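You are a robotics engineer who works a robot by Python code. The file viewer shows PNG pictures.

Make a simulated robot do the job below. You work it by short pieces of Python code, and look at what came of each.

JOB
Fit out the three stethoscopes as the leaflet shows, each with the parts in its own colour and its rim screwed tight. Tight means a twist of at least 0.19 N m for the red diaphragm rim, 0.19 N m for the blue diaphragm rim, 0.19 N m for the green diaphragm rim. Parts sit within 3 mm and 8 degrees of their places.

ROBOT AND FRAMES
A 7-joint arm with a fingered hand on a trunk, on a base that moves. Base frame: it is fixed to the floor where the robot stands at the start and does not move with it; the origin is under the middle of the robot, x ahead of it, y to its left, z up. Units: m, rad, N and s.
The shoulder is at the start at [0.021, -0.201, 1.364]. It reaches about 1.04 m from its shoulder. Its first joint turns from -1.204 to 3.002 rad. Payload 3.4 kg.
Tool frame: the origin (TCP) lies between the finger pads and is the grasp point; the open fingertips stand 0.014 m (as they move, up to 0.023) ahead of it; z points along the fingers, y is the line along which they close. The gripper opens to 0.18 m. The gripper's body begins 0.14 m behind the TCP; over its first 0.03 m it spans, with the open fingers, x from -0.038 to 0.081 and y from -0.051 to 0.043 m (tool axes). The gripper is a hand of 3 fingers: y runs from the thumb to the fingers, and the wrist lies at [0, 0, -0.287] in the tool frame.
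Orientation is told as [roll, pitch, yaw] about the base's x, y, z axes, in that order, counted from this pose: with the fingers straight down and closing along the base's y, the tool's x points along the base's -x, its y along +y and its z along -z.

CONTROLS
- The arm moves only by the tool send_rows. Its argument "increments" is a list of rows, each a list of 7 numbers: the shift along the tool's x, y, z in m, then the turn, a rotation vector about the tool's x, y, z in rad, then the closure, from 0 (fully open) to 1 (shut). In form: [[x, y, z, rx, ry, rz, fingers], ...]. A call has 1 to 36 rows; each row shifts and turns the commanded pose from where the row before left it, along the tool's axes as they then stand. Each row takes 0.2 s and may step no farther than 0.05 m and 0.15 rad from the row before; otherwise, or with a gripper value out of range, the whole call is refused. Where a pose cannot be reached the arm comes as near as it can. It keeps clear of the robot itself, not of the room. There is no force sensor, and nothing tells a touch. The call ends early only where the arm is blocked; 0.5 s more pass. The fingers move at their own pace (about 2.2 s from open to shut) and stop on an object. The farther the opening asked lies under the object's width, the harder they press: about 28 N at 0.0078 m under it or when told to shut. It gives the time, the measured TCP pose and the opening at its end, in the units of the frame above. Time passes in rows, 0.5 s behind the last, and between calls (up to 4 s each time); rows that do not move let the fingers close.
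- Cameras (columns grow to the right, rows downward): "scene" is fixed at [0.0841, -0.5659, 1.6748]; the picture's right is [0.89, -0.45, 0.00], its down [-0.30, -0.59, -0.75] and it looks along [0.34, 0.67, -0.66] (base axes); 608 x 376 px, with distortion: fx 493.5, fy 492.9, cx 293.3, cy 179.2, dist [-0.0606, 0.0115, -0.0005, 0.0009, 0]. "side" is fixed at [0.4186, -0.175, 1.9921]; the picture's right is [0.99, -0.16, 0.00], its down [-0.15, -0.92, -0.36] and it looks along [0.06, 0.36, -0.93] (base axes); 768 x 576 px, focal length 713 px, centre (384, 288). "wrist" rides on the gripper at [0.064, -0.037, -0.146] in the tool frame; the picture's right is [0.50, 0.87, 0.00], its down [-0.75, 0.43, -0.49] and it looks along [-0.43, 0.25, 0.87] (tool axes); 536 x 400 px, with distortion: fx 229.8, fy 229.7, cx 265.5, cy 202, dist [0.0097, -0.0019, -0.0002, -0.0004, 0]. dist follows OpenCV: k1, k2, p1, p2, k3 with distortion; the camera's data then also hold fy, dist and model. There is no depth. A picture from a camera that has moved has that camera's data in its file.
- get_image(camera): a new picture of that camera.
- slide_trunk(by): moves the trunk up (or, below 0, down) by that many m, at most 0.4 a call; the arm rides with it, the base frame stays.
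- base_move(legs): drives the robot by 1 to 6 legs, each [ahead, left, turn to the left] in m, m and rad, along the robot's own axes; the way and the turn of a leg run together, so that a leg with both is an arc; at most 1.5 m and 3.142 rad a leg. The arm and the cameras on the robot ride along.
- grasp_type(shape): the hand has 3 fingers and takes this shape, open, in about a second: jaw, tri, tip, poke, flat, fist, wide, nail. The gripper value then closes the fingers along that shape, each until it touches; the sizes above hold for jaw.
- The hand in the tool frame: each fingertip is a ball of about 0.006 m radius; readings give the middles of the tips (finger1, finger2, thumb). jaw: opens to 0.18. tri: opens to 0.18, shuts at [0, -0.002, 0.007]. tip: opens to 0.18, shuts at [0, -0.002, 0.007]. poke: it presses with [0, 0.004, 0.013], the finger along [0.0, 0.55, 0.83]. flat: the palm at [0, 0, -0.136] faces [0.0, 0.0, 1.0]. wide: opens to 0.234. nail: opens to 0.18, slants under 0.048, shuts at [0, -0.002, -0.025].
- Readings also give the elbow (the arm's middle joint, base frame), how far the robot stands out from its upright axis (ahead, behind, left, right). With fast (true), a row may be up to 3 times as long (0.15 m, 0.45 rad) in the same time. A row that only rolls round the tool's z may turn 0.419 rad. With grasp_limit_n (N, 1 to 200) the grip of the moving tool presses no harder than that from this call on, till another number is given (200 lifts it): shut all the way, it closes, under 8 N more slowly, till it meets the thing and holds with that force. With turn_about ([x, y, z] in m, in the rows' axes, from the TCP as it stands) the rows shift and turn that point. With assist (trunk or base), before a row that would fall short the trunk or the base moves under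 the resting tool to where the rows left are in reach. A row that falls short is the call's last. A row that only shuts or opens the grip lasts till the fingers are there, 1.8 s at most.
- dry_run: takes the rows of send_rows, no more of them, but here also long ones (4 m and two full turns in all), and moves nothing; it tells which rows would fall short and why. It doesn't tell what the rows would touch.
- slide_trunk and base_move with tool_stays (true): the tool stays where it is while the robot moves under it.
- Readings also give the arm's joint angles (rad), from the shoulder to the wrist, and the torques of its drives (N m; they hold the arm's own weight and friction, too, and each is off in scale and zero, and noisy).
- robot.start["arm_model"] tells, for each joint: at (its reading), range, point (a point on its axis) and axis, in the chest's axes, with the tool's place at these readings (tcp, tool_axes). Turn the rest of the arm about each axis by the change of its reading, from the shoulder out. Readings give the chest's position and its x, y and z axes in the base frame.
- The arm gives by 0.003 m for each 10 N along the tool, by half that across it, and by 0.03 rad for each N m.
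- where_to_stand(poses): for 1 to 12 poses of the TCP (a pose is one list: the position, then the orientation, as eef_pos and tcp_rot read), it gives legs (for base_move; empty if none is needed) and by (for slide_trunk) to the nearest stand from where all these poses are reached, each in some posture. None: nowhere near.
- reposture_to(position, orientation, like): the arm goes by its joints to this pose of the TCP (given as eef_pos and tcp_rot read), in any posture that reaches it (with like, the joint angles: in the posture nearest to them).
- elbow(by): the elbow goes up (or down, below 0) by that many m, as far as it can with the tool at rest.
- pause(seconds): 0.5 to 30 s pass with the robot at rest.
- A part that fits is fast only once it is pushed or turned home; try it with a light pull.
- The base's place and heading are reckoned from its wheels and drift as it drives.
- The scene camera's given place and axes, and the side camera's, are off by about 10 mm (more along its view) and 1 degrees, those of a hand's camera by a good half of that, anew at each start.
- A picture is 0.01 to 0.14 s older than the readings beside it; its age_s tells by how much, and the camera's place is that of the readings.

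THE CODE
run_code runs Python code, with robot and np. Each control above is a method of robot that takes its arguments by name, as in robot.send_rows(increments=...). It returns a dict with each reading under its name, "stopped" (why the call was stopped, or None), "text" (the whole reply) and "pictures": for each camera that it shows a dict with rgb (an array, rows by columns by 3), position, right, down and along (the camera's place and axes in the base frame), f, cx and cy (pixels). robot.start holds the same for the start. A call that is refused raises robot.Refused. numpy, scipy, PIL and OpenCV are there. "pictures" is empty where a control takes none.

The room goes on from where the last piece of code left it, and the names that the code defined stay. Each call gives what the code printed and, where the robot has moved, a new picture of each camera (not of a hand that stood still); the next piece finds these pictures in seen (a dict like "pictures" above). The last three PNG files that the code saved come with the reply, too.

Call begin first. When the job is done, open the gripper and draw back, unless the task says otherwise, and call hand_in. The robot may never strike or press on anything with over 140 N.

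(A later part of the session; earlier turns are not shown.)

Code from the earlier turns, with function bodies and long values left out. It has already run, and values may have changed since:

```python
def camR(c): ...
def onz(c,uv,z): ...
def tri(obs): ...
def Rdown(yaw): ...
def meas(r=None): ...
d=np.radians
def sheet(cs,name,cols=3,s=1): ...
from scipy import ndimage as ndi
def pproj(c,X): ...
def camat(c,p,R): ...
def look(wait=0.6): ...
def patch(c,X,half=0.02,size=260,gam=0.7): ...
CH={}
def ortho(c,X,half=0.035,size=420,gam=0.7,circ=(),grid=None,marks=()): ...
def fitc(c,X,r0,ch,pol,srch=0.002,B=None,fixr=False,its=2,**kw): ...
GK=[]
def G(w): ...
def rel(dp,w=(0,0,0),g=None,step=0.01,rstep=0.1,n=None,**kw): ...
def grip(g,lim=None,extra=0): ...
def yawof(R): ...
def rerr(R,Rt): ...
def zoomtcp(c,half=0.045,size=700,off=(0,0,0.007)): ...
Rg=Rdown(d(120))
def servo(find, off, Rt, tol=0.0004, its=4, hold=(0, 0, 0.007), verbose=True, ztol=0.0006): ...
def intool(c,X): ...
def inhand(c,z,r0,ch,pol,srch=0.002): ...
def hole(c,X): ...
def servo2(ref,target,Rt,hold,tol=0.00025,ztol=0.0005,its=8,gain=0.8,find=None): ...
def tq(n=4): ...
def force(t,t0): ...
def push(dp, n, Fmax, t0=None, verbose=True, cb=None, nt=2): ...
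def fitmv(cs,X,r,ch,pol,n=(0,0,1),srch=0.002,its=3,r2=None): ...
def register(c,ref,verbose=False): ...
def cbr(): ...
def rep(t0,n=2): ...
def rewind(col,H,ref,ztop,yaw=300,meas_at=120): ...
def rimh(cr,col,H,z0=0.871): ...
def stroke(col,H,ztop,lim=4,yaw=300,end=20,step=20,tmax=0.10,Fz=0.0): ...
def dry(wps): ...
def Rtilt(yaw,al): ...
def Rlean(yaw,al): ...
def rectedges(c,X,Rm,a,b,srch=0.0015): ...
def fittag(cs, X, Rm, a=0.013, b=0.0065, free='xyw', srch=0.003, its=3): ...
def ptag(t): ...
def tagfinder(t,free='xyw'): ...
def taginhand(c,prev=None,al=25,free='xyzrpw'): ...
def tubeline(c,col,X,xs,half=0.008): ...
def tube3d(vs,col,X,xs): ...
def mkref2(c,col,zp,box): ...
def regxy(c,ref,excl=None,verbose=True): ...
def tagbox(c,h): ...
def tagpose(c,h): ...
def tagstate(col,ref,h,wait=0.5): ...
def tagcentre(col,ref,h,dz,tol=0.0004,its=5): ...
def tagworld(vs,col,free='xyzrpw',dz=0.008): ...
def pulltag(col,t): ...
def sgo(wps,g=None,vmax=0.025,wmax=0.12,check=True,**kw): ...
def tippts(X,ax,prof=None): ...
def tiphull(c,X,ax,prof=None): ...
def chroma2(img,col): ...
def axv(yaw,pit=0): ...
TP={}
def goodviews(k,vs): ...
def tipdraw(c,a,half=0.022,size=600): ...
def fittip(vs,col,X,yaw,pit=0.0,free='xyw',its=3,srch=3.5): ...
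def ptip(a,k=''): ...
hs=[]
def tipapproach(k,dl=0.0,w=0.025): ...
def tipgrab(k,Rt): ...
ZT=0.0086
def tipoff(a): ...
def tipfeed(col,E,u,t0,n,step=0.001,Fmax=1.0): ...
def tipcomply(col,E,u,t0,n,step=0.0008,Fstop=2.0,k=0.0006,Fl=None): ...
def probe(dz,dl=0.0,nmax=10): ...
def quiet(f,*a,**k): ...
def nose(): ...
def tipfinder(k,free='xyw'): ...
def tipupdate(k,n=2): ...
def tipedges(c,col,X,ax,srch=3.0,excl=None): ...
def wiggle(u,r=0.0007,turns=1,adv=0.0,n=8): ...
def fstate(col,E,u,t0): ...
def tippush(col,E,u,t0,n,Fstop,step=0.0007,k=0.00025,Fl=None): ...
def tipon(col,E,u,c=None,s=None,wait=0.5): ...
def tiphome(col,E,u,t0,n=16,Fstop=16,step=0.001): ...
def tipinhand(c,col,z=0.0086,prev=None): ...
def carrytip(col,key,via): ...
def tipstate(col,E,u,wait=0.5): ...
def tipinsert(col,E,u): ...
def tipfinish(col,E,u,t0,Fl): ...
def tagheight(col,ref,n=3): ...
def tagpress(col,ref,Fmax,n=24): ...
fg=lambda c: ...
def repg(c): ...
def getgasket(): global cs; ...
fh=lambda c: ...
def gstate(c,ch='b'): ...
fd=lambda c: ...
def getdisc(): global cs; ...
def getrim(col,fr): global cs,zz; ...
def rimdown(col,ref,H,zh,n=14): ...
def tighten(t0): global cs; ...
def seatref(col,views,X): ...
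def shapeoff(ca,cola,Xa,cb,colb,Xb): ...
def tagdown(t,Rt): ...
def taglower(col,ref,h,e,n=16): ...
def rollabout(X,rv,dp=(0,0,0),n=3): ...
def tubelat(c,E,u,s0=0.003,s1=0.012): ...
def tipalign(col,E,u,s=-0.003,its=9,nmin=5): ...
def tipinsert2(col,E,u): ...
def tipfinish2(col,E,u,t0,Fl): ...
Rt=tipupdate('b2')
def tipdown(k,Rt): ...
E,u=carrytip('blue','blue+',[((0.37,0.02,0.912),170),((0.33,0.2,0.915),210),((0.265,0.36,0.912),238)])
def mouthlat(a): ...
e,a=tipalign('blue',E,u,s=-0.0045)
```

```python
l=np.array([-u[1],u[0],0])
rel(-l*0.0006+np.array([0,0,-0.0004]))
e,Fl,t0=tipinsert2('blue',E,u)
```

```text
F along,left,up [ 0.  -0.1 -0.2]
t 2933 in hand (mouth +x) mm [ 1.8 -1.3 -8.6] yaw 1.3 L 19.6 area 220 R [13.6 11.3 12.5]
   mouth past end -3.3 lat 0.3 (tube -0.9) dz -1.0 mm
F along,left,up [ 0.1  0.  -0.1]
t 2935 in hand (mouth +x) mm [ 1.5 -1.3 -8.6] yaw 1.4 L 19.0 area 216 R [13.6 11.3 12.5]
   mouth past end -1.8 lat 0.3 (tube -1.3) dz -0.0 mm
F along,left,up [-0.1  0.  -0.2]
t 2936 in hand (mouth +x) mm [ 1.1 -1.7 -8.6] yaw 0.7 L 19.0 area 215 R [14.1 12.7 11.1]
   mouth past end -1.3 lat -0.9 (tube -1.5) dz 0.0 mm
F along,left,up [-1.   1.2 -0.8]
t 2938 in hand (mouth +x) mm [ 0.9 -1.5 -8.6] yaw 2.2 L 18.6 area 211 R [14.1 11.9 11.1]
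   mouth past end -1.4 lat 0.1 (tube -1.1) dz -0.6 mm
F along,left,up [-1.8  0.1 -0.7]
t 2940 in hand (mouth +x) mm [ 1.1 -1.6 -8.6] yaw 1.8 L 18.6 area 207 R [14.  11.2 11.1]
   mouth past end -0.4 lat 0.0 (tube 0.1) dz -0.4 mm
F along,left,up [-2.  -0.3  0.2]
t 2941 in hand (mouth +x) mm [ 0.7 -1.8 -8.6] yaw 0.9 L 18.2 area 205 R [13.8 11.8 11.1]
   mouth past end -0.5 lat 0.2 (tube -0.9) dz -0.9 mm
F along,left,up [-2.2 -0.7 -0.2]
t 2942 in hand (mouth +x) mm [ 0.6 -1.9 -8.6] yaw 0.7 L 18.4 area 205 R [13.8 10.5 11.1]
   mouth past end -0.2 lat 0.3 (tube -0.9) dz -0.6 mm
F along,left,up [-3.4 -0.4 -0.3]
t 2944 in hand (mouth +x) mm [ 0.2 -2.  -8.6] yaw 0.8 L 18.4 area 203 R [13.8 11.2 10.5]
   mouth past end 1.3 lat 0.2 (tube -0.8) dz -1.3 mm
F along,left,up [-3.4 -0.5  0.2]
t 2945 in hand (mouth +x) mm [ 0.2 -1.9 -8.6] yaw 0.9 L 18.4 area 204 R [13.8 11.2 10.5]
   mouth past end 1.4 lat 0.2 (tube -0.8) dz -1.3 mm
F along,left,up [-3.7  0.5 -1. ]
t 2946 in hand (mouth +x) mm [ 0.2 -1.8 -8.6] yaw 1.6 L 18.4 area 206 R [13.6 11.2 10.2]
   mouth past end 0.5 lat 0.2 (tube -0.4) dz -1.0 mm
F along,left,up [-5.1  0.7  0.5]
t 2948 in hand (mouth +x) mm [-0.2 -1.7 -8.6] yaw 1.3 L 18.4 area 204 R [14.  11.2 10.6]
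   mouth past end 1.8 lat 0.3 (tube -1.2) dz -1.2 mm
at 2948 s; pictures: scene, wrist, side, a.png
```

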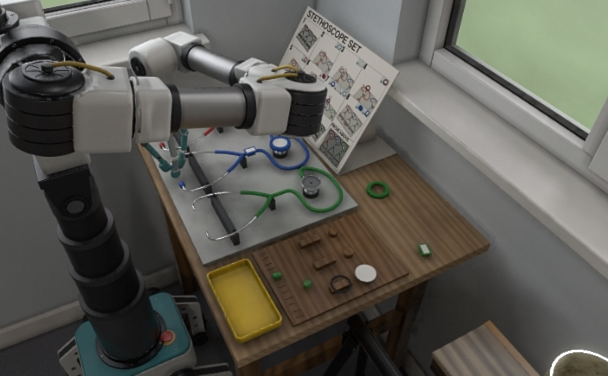

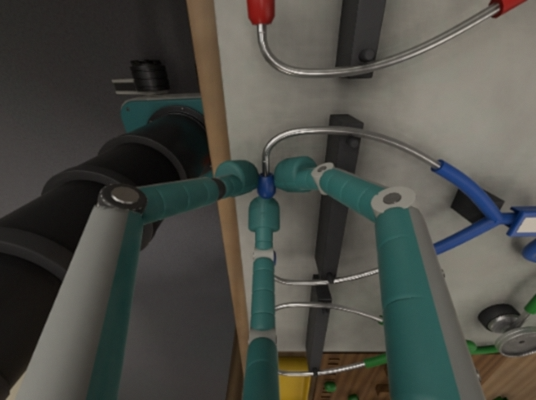

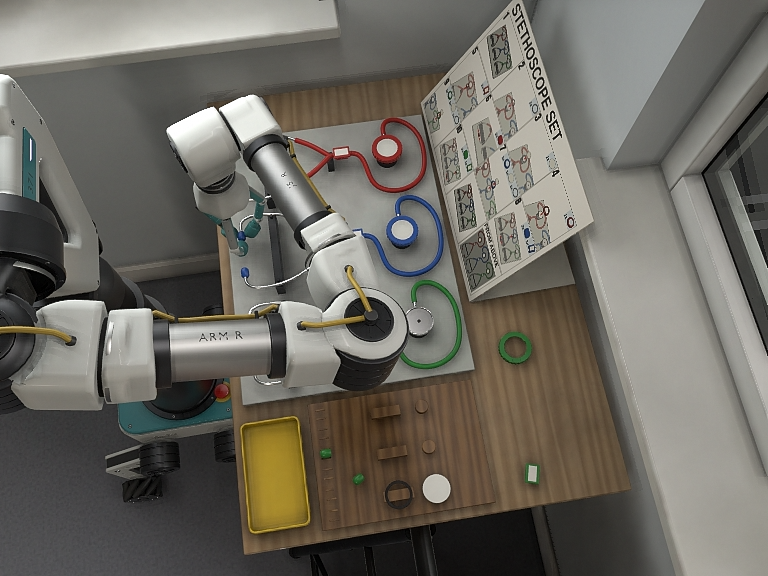

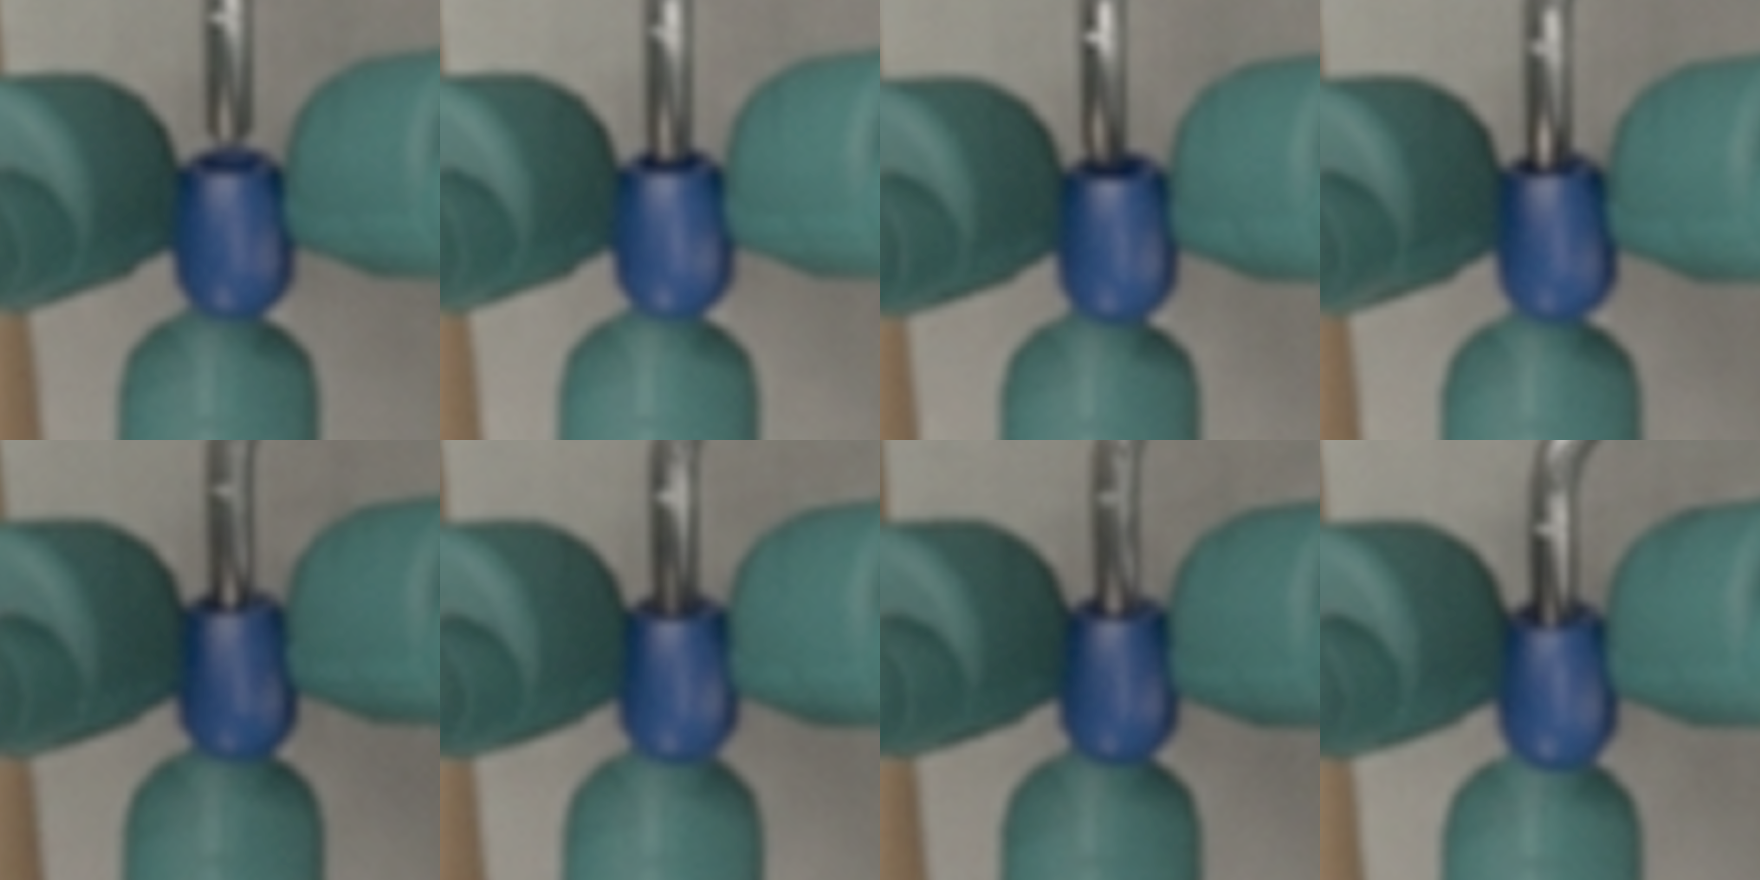

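```python
tipfinish2('blue',E,u,t0,Fl)
```

```text
F along,left,up [-5.1 -0.2 -0.1]
t 2950 in hand (mouth +x) mm [ 0.3 -1.5 -8.6] yaw 1.0 L 18.6 area 205 R [13.3 11.9 11.1]
   mouth past end 2.2 lat 0.3 (tube -1.2) dz -1.0 mm
F along,left,up [-6.6 -0.7  0. ]
t 2952 in hand (mouth +x) mm [-0.  -1.7 -8.6] yaw 0.8 L 18.4 area 205 R [13.3 11.8 11.1]
   mouth past end 2.1 lat 0.3 (tube -0.9) dz -1.1 mm
F along,left,up [-7.  -0.2  0.1]
t 2953 in hand (mouth +x) mm [-0.2 -1.6 -8.6] yaw 0.4 L 18.4 area 204 R [13.3 10.4 11.1]
   mouth past end 3.1 lat 0.3 (tube -0.4) dz -1.1 mm
   tip centre vs tube end: along -4.7 lat 0.0 | rear finger along -19.1 lat 1.4 dz -0.3 | res 0.33 n 60 R [16.6 17.2 16.9]
dz 0.0005302259453636715 lat -0.001386602564102539
   tip centre vs tube end: along -3.8 lat -0.4 | rear finger along -20.5 lat 0.4 dz -0.8 | res 0.27 n 59 R [16.6 17.2 16.9]
F [-0.1 -0.   0. ]   tip centre vs tube end: along -5.3 lat -0.0 | rear finger along -19.5 lat 0.8 dz -0.2 | res 0.30 n 61 R [16.6 17.2 16.9]
F [ 0.1  0.1 -0.2]   tip centre vs tube end: along -5.1 lat -1.0 | rear finger along -18.1 lat 0.5 dz -0.2 | res 0.26 n 60 R [16.6 17.2 16.9]
F [-0.1 -0.1  0.2]   tip centre vs tube end: along -4.7 lat -0.0 | rear finger along -17.2 lat 0.7 dz -0.2 | res 0.24 n 55 R [16.6 17.2 16.9]
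F [ 0.  -0.  -0.1]   tip centre vs tube end: along -4.4 lat -0.8 | rear finger along -16.6 lat 0.2 dz -0.5 | res 0.26 n 54 R [16.6 17.2 16.9]
F [-0.  -0.  -0.1]   tip centre vs tube end: along -4.4 lat -0.1 | rear finger along -15.1 lat 0.2 dz -0.5 | res 0.20 n 50 R [16.6 17.2 16.9]
F [-0.1  0.  -0.2]   tip centre vs tube end: along -5.6 lat -0.5 | rear finger along -14.2 lat -0.4 dz -0.2 | res 0.18 n 50 R [16.6 17.2 16.9]
F [-0.8 -0.3  0.9]   tip centre vs tube end: along -4.3 lat -0.1 | rear finger along -14.7 lat 0.2 dz -2.2 | res 0.15 n 48 R [16.6 18.2 16.9]
F [-1.1 -0.2  1.1]   tip centre vs tube end: along -5.1 lat -0.4 | rear finger along -14.0 lat 0.1 dz -1.4 | res 0.14 n 45 R [16.6 18.9 16.9]
F [-2.9 -0.3 -0.3]   tip centre vs tube end: along -3.6 lat 0.3 | rear finger along -13.9 lat 0.4 dz -1.1 | res 0.18 n 46 R [16.6 20.2 16.9]
F [-4.8 -0.3 -0.6]   tip centre vs tube end: along -3.8 lat 0.4 | rear finger along -12.3 lat 0.4 dz -1.0 | res 0.20 n 46 R [16.6 18.9 16.9]
F [-6.9  0.  -0.2]   tip centre vs tube end: along -3.5 lat 0.0 | rear finger along -12.7 lat 0.3 dz -1.5 | res 0.12 n 45 R [16.6 18.9 16.9]
F [-8.  -0.1 -0.2]   tip centre vs tube end: along -3.8 lat -0.8 | rear finger along -12.8 lat 0.7 dz -1.7 | res 0.26 n 44 R [16.6 19.  16.9]
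F [-9.2 -0.2 -0.2]   tip centre vs tube end: along -3.8 lat 0.9 | rear finger along -12.2 lat 0.7 dz -1.4 | res 0.24 n 43 R [16.6 18.7 16.9]
F [-7.9 -0.1 -0.6]   tip centre vs tube end: along 1.6 lat -0.5 | rear finger along -12.1 lat 0.6 dz -0.9 | res 0.18 n 45 R [16.6 16.  16.9]
F [-7.  -0.1 -0.3]   tip centre vs tube end: along 1.7 lat 0.2 | rear finger along -11.8 lat 0.5 dz -1.8 | res 0.20 n 45 R [16.6 17.  16.9]
F [-7.3  0.2 -0.4]   tip centre vs tube end: along 1.8 lat -0.5 | rear finger along -12.5 lat 0.1 dz -0.5 | res 0.25 n 44 R [16.6 18.8 16.9]
F [-9.2  0.4  0.3]   tip centre vs tube end: along 0.8 lat -0.6 | rear finger along -12.0 lat 0.2 dz -0.8 | res 0.20 n 43 R [16.6 18.8 16.9]
F [-10.2   0.3   0.1]   tip centre vs tube end: along 1.3 lat -0.9 | rear finger along -11.2 lat 0.3 dz -0.7 | res 0.16 n 44 R [16.6 18.3 16.9]
F [-11.9   0.2   0.1]   tip centre vs tube end: along 2.1 lat 0.3 | rear finger along -12.2 lat 0.4 dz -0.8 | res 0.22 n 44 R [16.6 19.6 16.9]
F [-13.3   0.3   0.2]   tip centre vs tube end: along 2.1 lat 0.2 | rear finger along -12.3 lat 0.3 dz -0.9 | res 0.22 n 43 R [16.6 19.6 16.9]
   tip centre vs tube end: along 1.4 lat -0.7 | rear finger along -21.8 lat 0.0 dz 28.8 | res 0.24 n 62 R [20.6 21.1 20.5]
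at 2998 s; pictures: scene, wrist, side, a.png
```

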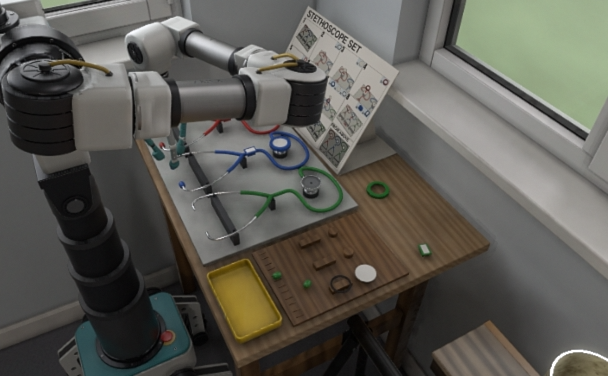

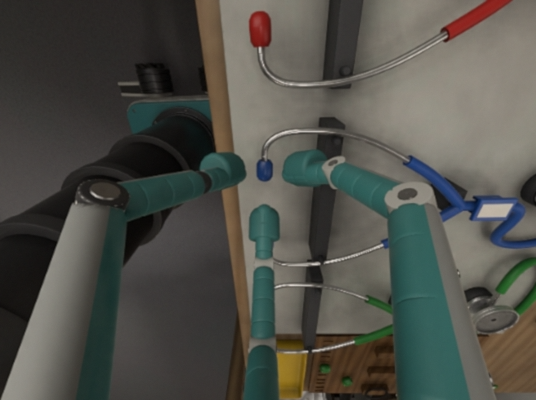

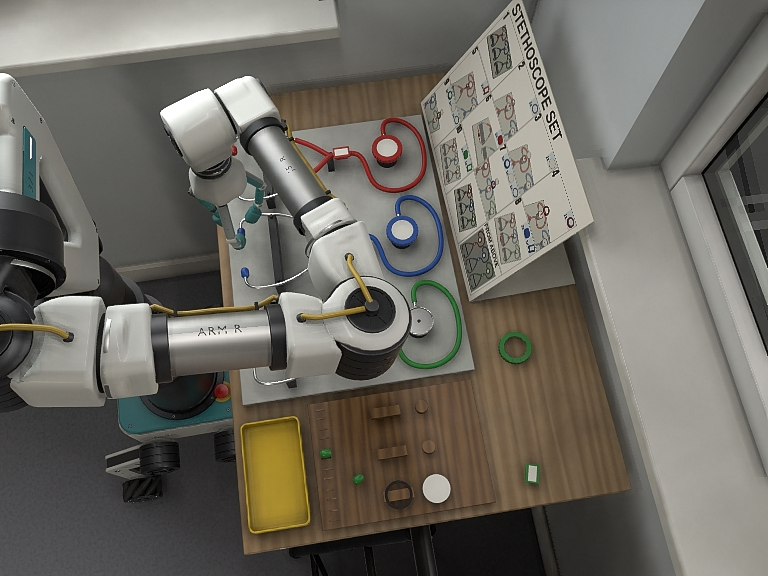

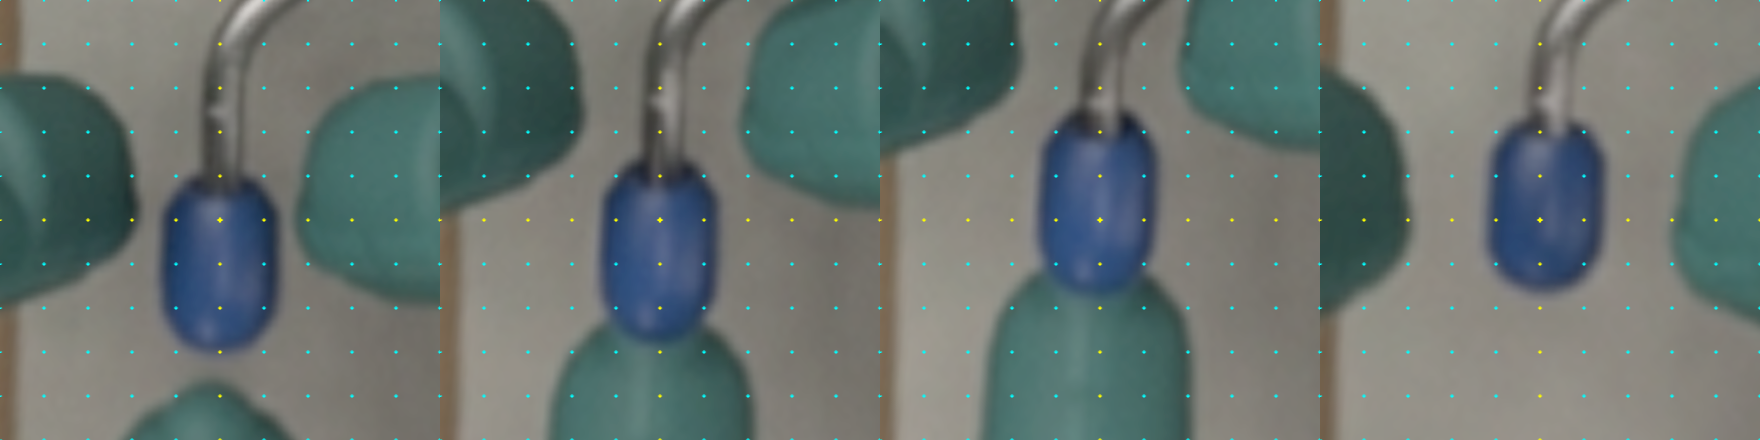

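```python
sgo([(np.array([0.30,0.36,0.925]),Rdown(d(220))),(np.r_[CH['g'][:2],0.925],Rg)],g=G(0.06),vmax=0.035)
P0=np.r_[CH['g'][:2],0.892]
print(dry([(P0,Rg),(P0,Rdown(d(210))),(P0,Rdown(d(300)))])[:200]);print(dry([(P0,Rg),(P0,Rdown(d(60))),(P0,Rdown(d(15)))])[:200])
vs=[]
for yw in(120,210,285,210,120):
    sgo([(P0,Rdown(d(yw)))],wmax=0.14);c=look();vs.append(c)
for c in vs: print(yawof(c['R']).round(1),c['P'],onz(c,hole(c,CH['g']),0.8656),c['q'][6])
X,e=tri([(c,hole(c,CH['g'])) for c in vs]);print(X,e)
CH['g']=np.r_[X[:2],0.8656];vsg=vs
gi=2
sgo([(np.r_[CH['g'][:2],0.92],Rg),(np.r_[GK[gi][:2],0.92],Rg),(GK[gi]+[0,0,0.025],Rg)],g=G(0.054),vmax=0.04)
c=look();a=fitc(c,GK[gi],0.0218,'r',1);print(a[:4])
sheet([ortho(vs[0],X+[0,0,0.002],0.04,550,circ=(0.0243,)),zoomtcp(c,size=550),ortho(c,GK[gi],0.045,550,circ=(0.0218,),grid=0.01)],'a.png',3)
```

```text
every row is in reach
fingertips at the last pose, as now bent (base frame): [[0.539, 0.218, 0.886], [0.571, 0.164, 0.886], [0.509, 0.163, 0.886]]
every row is in reach
fingertips at the last pose, as now bent (base frame): [[0.504, 0.19, 0.886], [0.565, 0.207, 0.886], [0.549, 0.147, 0.886]]
120.1 [0.5387 0.181  0.8918] [0.5376 0.1809 0.8656] 0.452
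210.0 [0.5405 0.1807 0.8909] [0.539  0.1812 0.8656] -1.115
285.0 [0.5383 0.1823 0.8939] [0.5388 0.182  0.8656] -2.409
209.8 [0.538  0.1808 0.8916] [0.5386 0.1806 0.8656] -1.105
120.2 [0.5375 0.1838 0.8926] [0.5372 0.1822 0.8656] 0.452
[0.5385 0.1815 0.8667] [1.2047564737096985, 1.0157633675319144, 1.1187537737354798, 0.7683977934370892, 1.231267941315166]
(array([ 0.4575, -0.0848,  0.8402]), np.float64(0.02194929348882572), np.float64(9.720119217657489e-05), 111)
at 3029 s; pictures: scene, wrist, side, a.png
```

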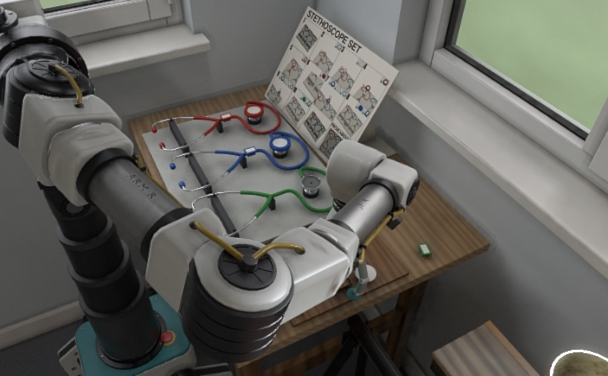

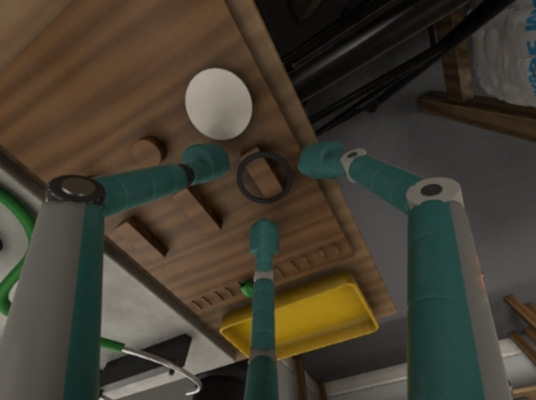

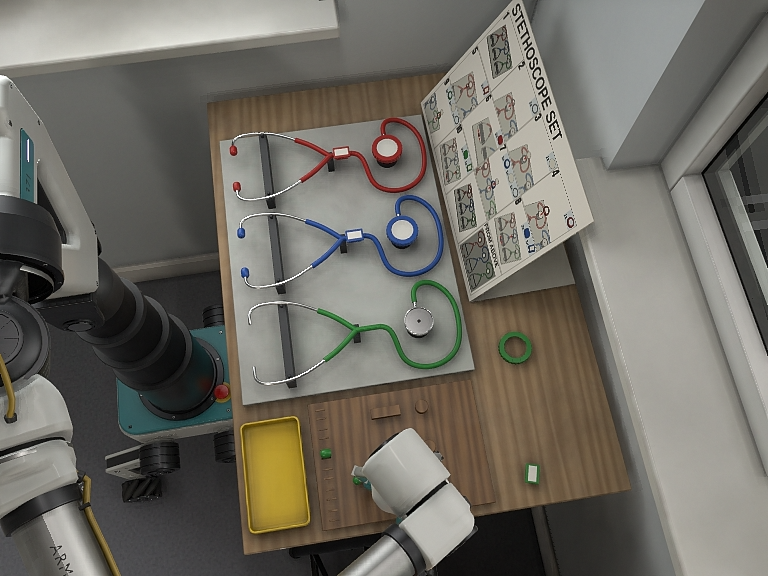

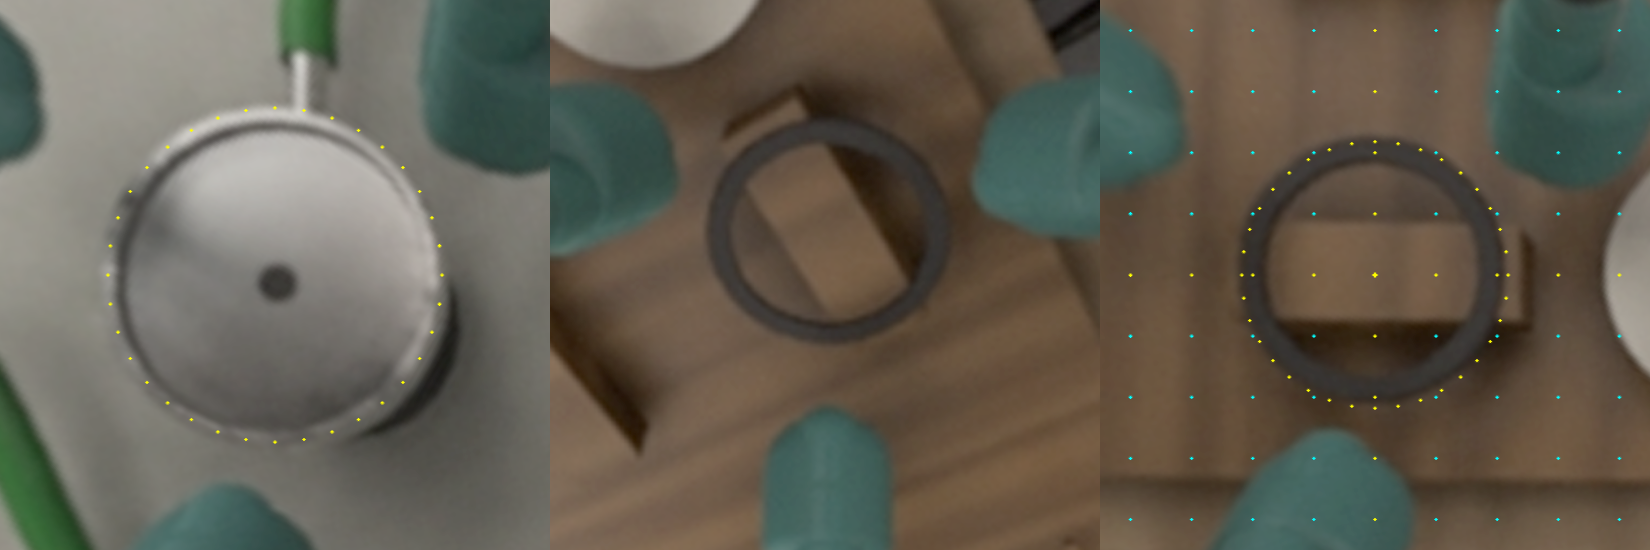

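```python
def servof(find,off,Rt,hold,n=5,ref=None,dith=0.0015,tol=0.0003,nmax=11):
    cum=np.zeros(3);obs=[];last=None
    for it in range(nmax):
        c=look(0.5)
        if last is None or np.linalg.norm(c['P']-last)>0.00025: obs.append(c['P']-cum)
        last=c['P'].copy();c=camat(c,np.mean(obs,0)+cum,c['R'])
        if ref is not None: c=register(c,ref)
        T=np.array(off,float) if find is None else find(c)+np.array(off)
        e=T-(c['P']+c['R']@np.array(hold));w=rerr(c['R'],Rt);print('servof err mm',(e*1000).round(2),'rot',w.round(4),len(obs))
        if (it>=n-1 and np.linalg.norm(e[:2])<tol and abs(e[2])<0.0004) or it==nmax-1: break
        dv=e*(1 if np.linalg.norm(e)>0.001 else 0.8)+np.array([0,0,dith if (it%2==0 and it<n-2) else 0])
        if np.linalg.norm(w)<0.009: w=w*0
        rel(dv,w,step=0.003);cum+=dv
    return c,e
GK[gi][:2]=a[0][:2]
grip(G(0.050));grip(G(0.053))
c,X,e=servo(fg,[0,0.002,0.010],Rg,its=2)
rel([e[0],e[1],e[2]-0.007],step=0.004)
c,e=servof(fg,[0,0.002,0.0015],Rg,(0,0,0.007),tol=0.0005)
cs=[];repg(c)
r=grip(1.0,lim=1,extra=2)
repg(look())
rel([0,0,0.003],step=0.0015)
for w in(0.5,3): repg(look(w))
sheet([zoomtcp(c,size=400) for c in cs],'a.png',4)
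```

```text
servo [ 0.4585 -0.0861  0.8402] err mm [-0.21  2.17 -7.79] rot [0.0017 0.0061 0.0068]
servo [ 0.4581 -0.0851  0.8402] err mm [0.31 0.24 0.7 ] rot [ 0.0061 -0.0062 -0.0025]
servof err mm [ 0.18  0.18 -1.62] rot [ 0.0066 -0.0068 -0.0025] 1
servof err mm [-0.64 -0.34 -1.47] rot [-0.0027 -0.0022 -0.0026] 2
servof err mm [ 0.47  0.62 -0.2 ] rot [-0.0019 -0.0036 -0.0027] 3
servof err mm [ 0.85 -0.14 -1.72] rot [-0.0025 -0.0029 -0.0021] 4
servof err mm [-1.37  0.04  0.01] rot [-0.0037 -0.0028 -0.003 ] 5
servof err mm [0.07 0.4  0.  ] rot [-0.0026 -0.0034 -0.0025] 6
[ 0.4581 -0.0855  0.8419] [-0.025   0.0008  0.9997] 0.0001 [103, 79] tool [0.0022 0.0004 0.0068] [-0.0172  0.0229 -0.9996] 0.0532 [ 0.4573 -0.0834  0.8487] [0.0329 0.0329 0.0336]
[ 0.4583 -0.0837  0.8419] [-0.029   0.0015  0.9996] 0.0001 [77, 78] tool [ 0.0001 -0.0003  0.0068] [-0.0197  0.026  -0.9995] 0.0421 [ 0.458  -0.0838  0.8487] [0.0264 0.0273 0.0269]
[ 0.4582 -0.0828  0.8451] [-0.0063 -0.023   0.9997] 0.00014 [76, 91] tool [-0.0002 -0.0003  0.0081] [ 0.0126  0.0186 -0.9997] 0.0422 [ 0.458  -0.0831  0.8532] [0.0259 0.0273 0.0278]
[ 0.4582 -0.0829  0.8458] [-0.0267 -0.0079  0.9996] 0.00014 [76, 88] tool [-0.0001 -0.0003  0.0073] [-0.0107  0.0287 -0.9995] 0.0419 [ 0.458  -0.0831  0.8531] [0.0259 0.0273 0.0269]
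at 3046 s; pictures: scene, wrist, side, a.png
```

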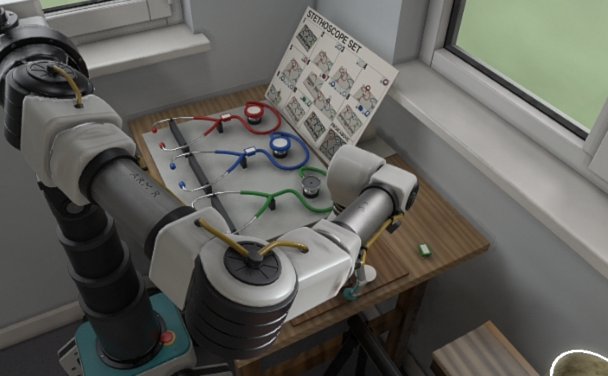

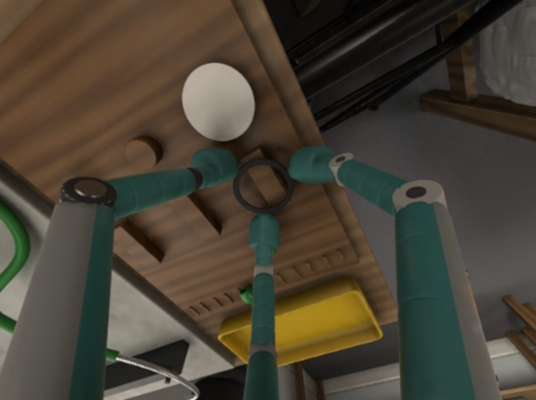

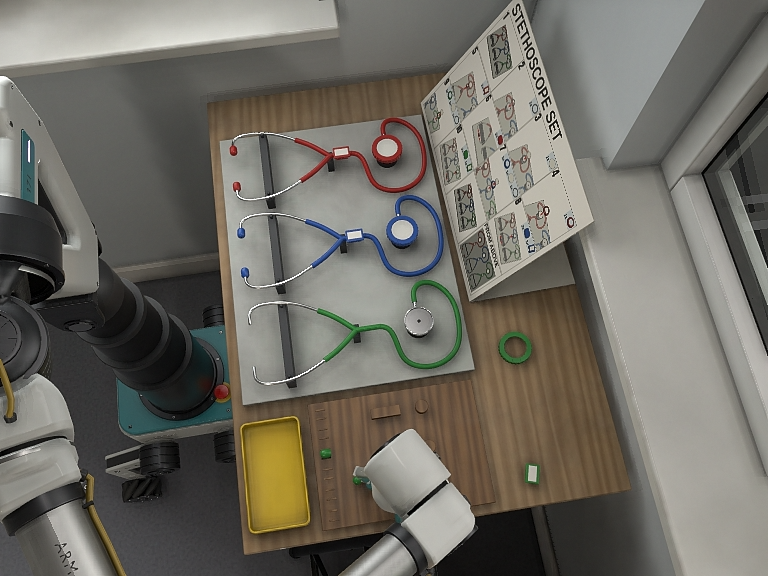

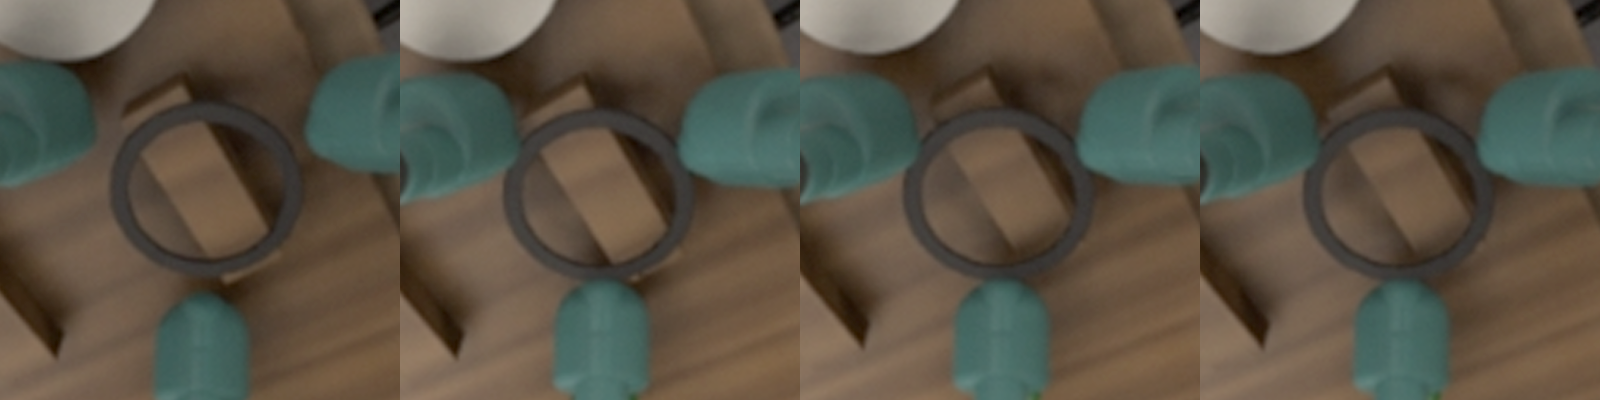

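```python
p,R=meas()
sgo([(np.r_[p[:2],0.92],Rg),(np.r_[CH['g'][:2],0.92],Rg),(np.r_[CH['g'][:2],0.892],Rg)],vmax=0.025)
c=look();ih=inhand(c,0.0082,0.0175,'gray',-1);print(ih,inhand(c,0.0082,0.0218,'gray',1))
fh=lambda c:onz(c,hole(c,CH['g']),CH['g'][2]);print(fh(c))
c,e=servof(fh,[0,-0.0003,0.0100],Rg,ih[0],tol=0.00025,nmax=14)
print(inhand(c,0.0082,0.0175,'gray',-1),c['P'])
sheet([zoomtcp(c,0.035,size=700)],'a.png',1)
```

```text
(array([-0.0006, -0.0002,  0.0082]), np.float64(0.01743), np.float64(0.00011), 116) (array([-0.0007, -0.0002,  0.0082]), np.float64(0.02177), np.float64(9e-05), 94)
[0.5384 0.181  0.8656]
servof err mm [ 0.01 -1.94 -8.91] rot [-0.0003  0.0011 -0.0018] 1
servof err mm [ 0.36  0.19 -1.23] rot [ 0.0001  0.0006 -0.0017] 2
servof err mm [-0.09 -0.26 -0.02] rot [-0.0002  0.001  -0.0027] 3
servof err mm [ 0.44 -0.03 -1.44] rot [-0.0012  0.0004 -0.0016] 4
servof err mm [ 0.02 -0.69 -0.12] rot [-0.0006  0.0019 -0.0017] 5
servof err mm [-0.5  -0.44 -0.07] rot [-0.0006  0.0019 -0.0018] 6
servof err mm [-0.17  0.17  0.04] rot [-0.0011  0.0015 -0.0024] 7
(array([-0.0006, -0.0002,  0.0082]), np.float64(0.01744), np.float64(0.0001), 120) [0.5382 0.1802 0.8838]
at 3060 s; pictures: scene, wrist, side, a.png
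```

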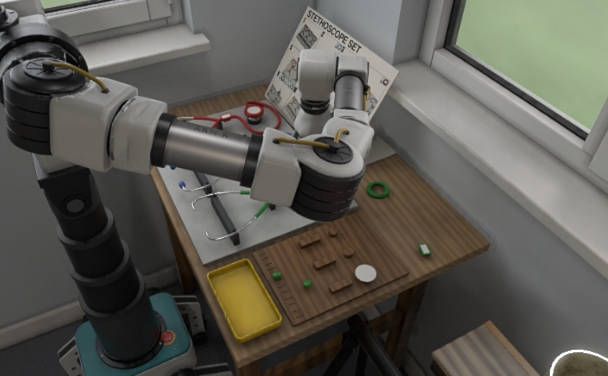

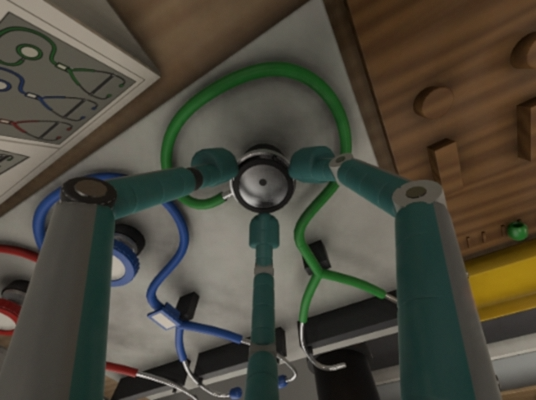

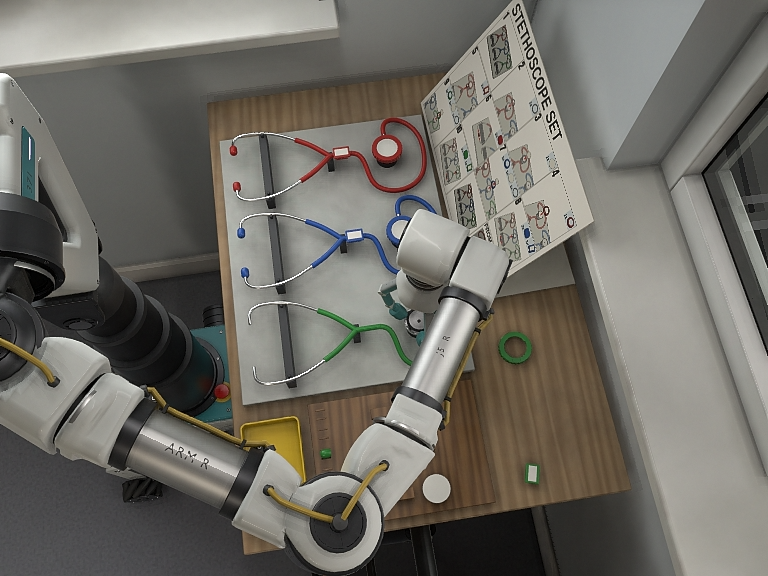

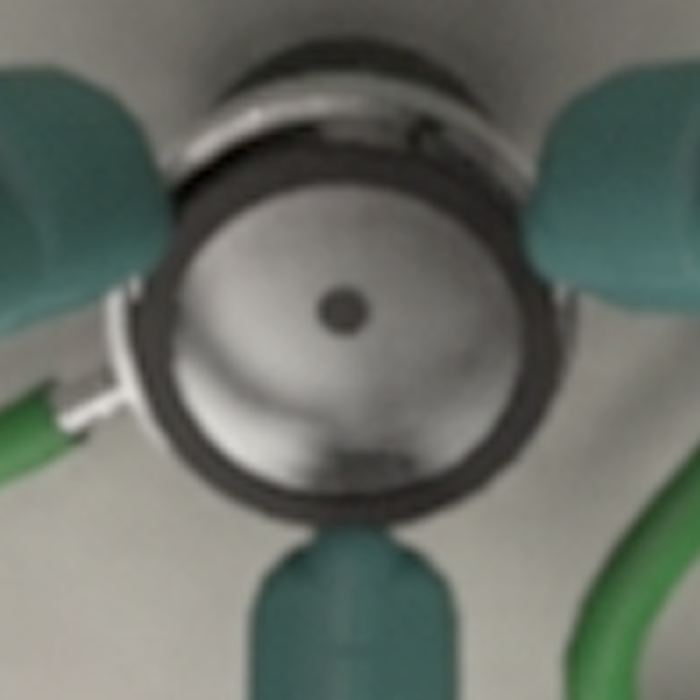

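```python
grip(G(0.06));c1=look()
rel([0,0,0.004],step=0.002)
P0=np.r_[CH['g'][:2],0.887];gv=[]
for yw in(30,120,210,285):
    sgo([(P0,Rdown(d(yw)))],wmax=0.14,g=G(0.07));gv.append(look())
print(fitmv(gv,CH['g']+[0,0.0,0.002],0.0175,'gray',-1))
print('hole',tri([(x,hole(x,CH['g'])) for x in gv]))
for x in gv: gstate(x,'g')
sheet([ortho(x,fh(x)+[0,0,0.002],0.03,440,gam=0.6) for x in gv],'a.png',4)
```

```text
(array([0.538 , 0.1823, 0.8672]), array([0.0748, 0.0258, 0.9969]), np.float64(0.00020025216828433237), 405)
hole (array([0.5386, 0.1825, 0.8653]), [0.6681408937913494, 1.1308261612093202, 0.7214781498416789, 1.1527489495675936])
gasket-hole mm [-1.12  0.45] r 0.0170 P [0.5387 0.1811 0.8871] tips r [41.3 43.  40.7] tipz [0.879  0.8809 0.8799]
gasket-hole mm [-0.94  0.08] r 0.0176 P [0.5381 0.1827 0.8879] tips r [41.3 43.  40.7] tipz [0.8798 0.8815 0.8808]
gasket-hole mm [-1.24 -0.14] r 0.0174 P [0.5394 0.1805 0.8866] tips r [41.3 43.  40.7] tipz [0.8785 0.8805 0.8795]
gasket-hole mm [-0.78  0.06] r 0.0172 P [0.5377 0.1828 0.8877] tips r [41.3 43.  40.7] tipz [0.8795 0.8814 0.8806]
at 3080 s; pictures: scene, wrist, side, a.png
```

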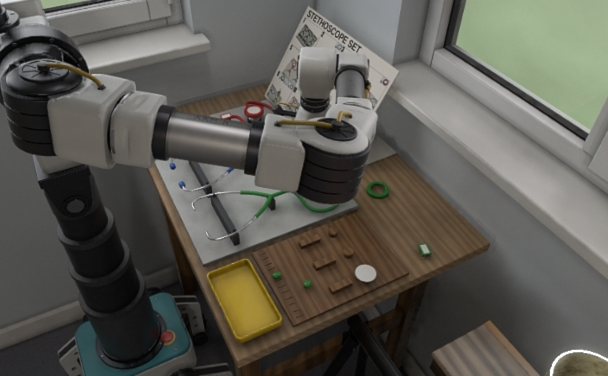

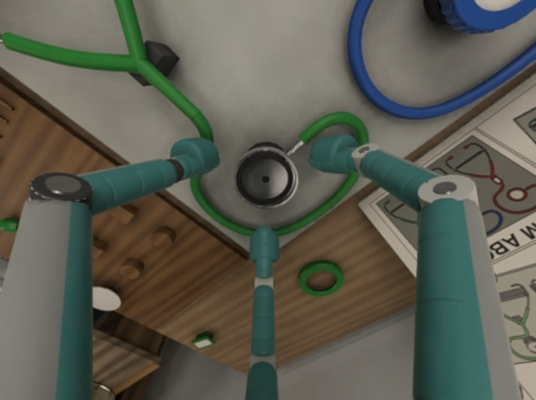

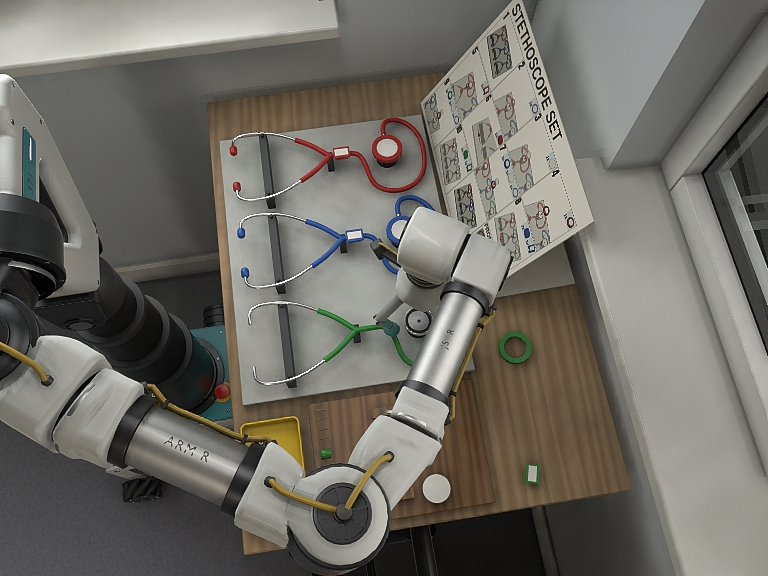

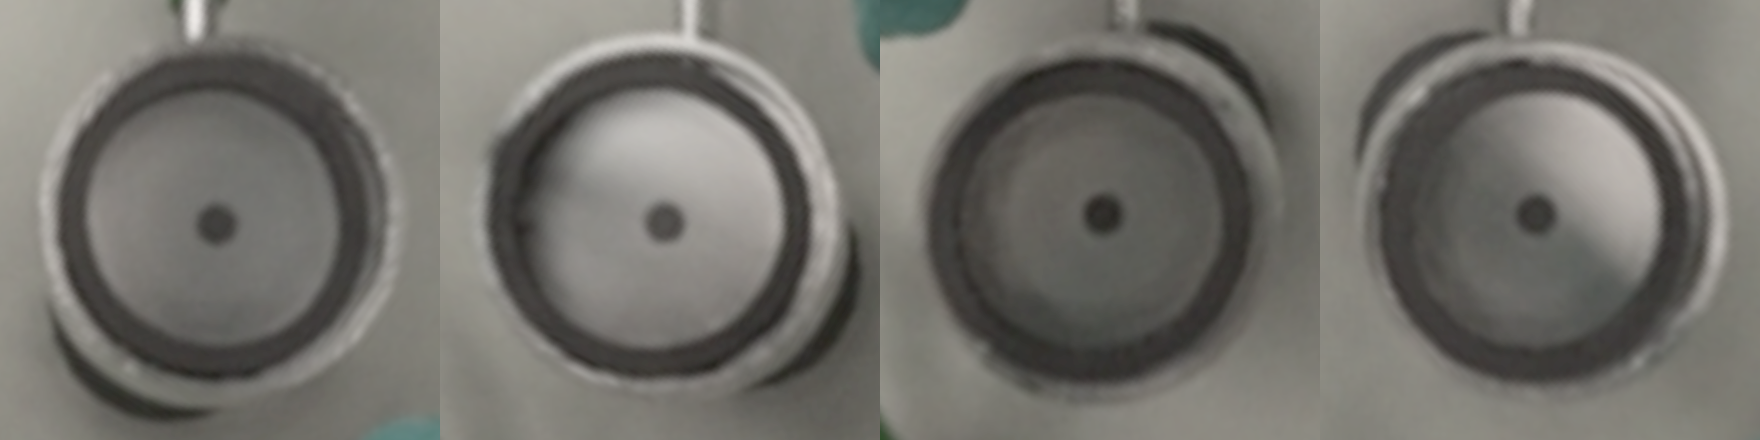

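```python
Rn=Rdown(d(278))
sgo([(np.r_[CH['g'][:2],0.886],Rn)],wmax=0.14,g=G(0.054))
c,e=servof(fh,[-0.0003,0,0.0163],Rn,(0,0,0),tol=0.0005,n=5)
cs=[c];gstate(c,'g')
grip(G(0.038),lim=1,extra=2);c=look();cs.append(c);gstate(c,'g')
grip(G(0.054),extra=1);c=look();cs.append(c);gstate(c,'g')
sheet([ortho(x,fh(x)+[0,0,0.002],0.035,550,gam=0.6) for x in cs],'a.png',3)
```

```text
servof err mm [-0.39  0.67 -3.87] rot [-0.0025 -0.0042  0.0009] 1
servof err mm [-0.15  0.1  -1.07] rot [-0.0024 -0.0039 -0.0001] 2
servof err mm [-0.11 -0.37 -0.05] rot [-0.0024 -0.005  -0.0002] 3
servof err mm [-0.43  0.29 -1.79] rot [-0.0029 -0.0044  0.0008] 4
servof err mm [-0.06  0.36 -0.24] rot [-0.0026 -0.0039 -0.0002] 5
gasket-hole mm [-1.12  0.2 ] r 0.0173 P [0.5378 0.1824 0.8821] tips r [33.8 33.7 33.5] tipz [0.875  0.8743 0.8767]
gasket-hole mm [-0.51  0.48] r 0.0172 P [0.5384 0.1831 0.8831] tips r [25.3 24.9 25.4] tipz [0.8761 0.8761 0.8759]
gasket-hole mm [-0.56  0.56] r 0.0172 P [0.5385 0.183  0.8831] tips r [33.7 33.9 32.5] tipz [0.8764 0.876  0.8759]
at 3089 s; pictures: scene, wrist, side, a.png
```

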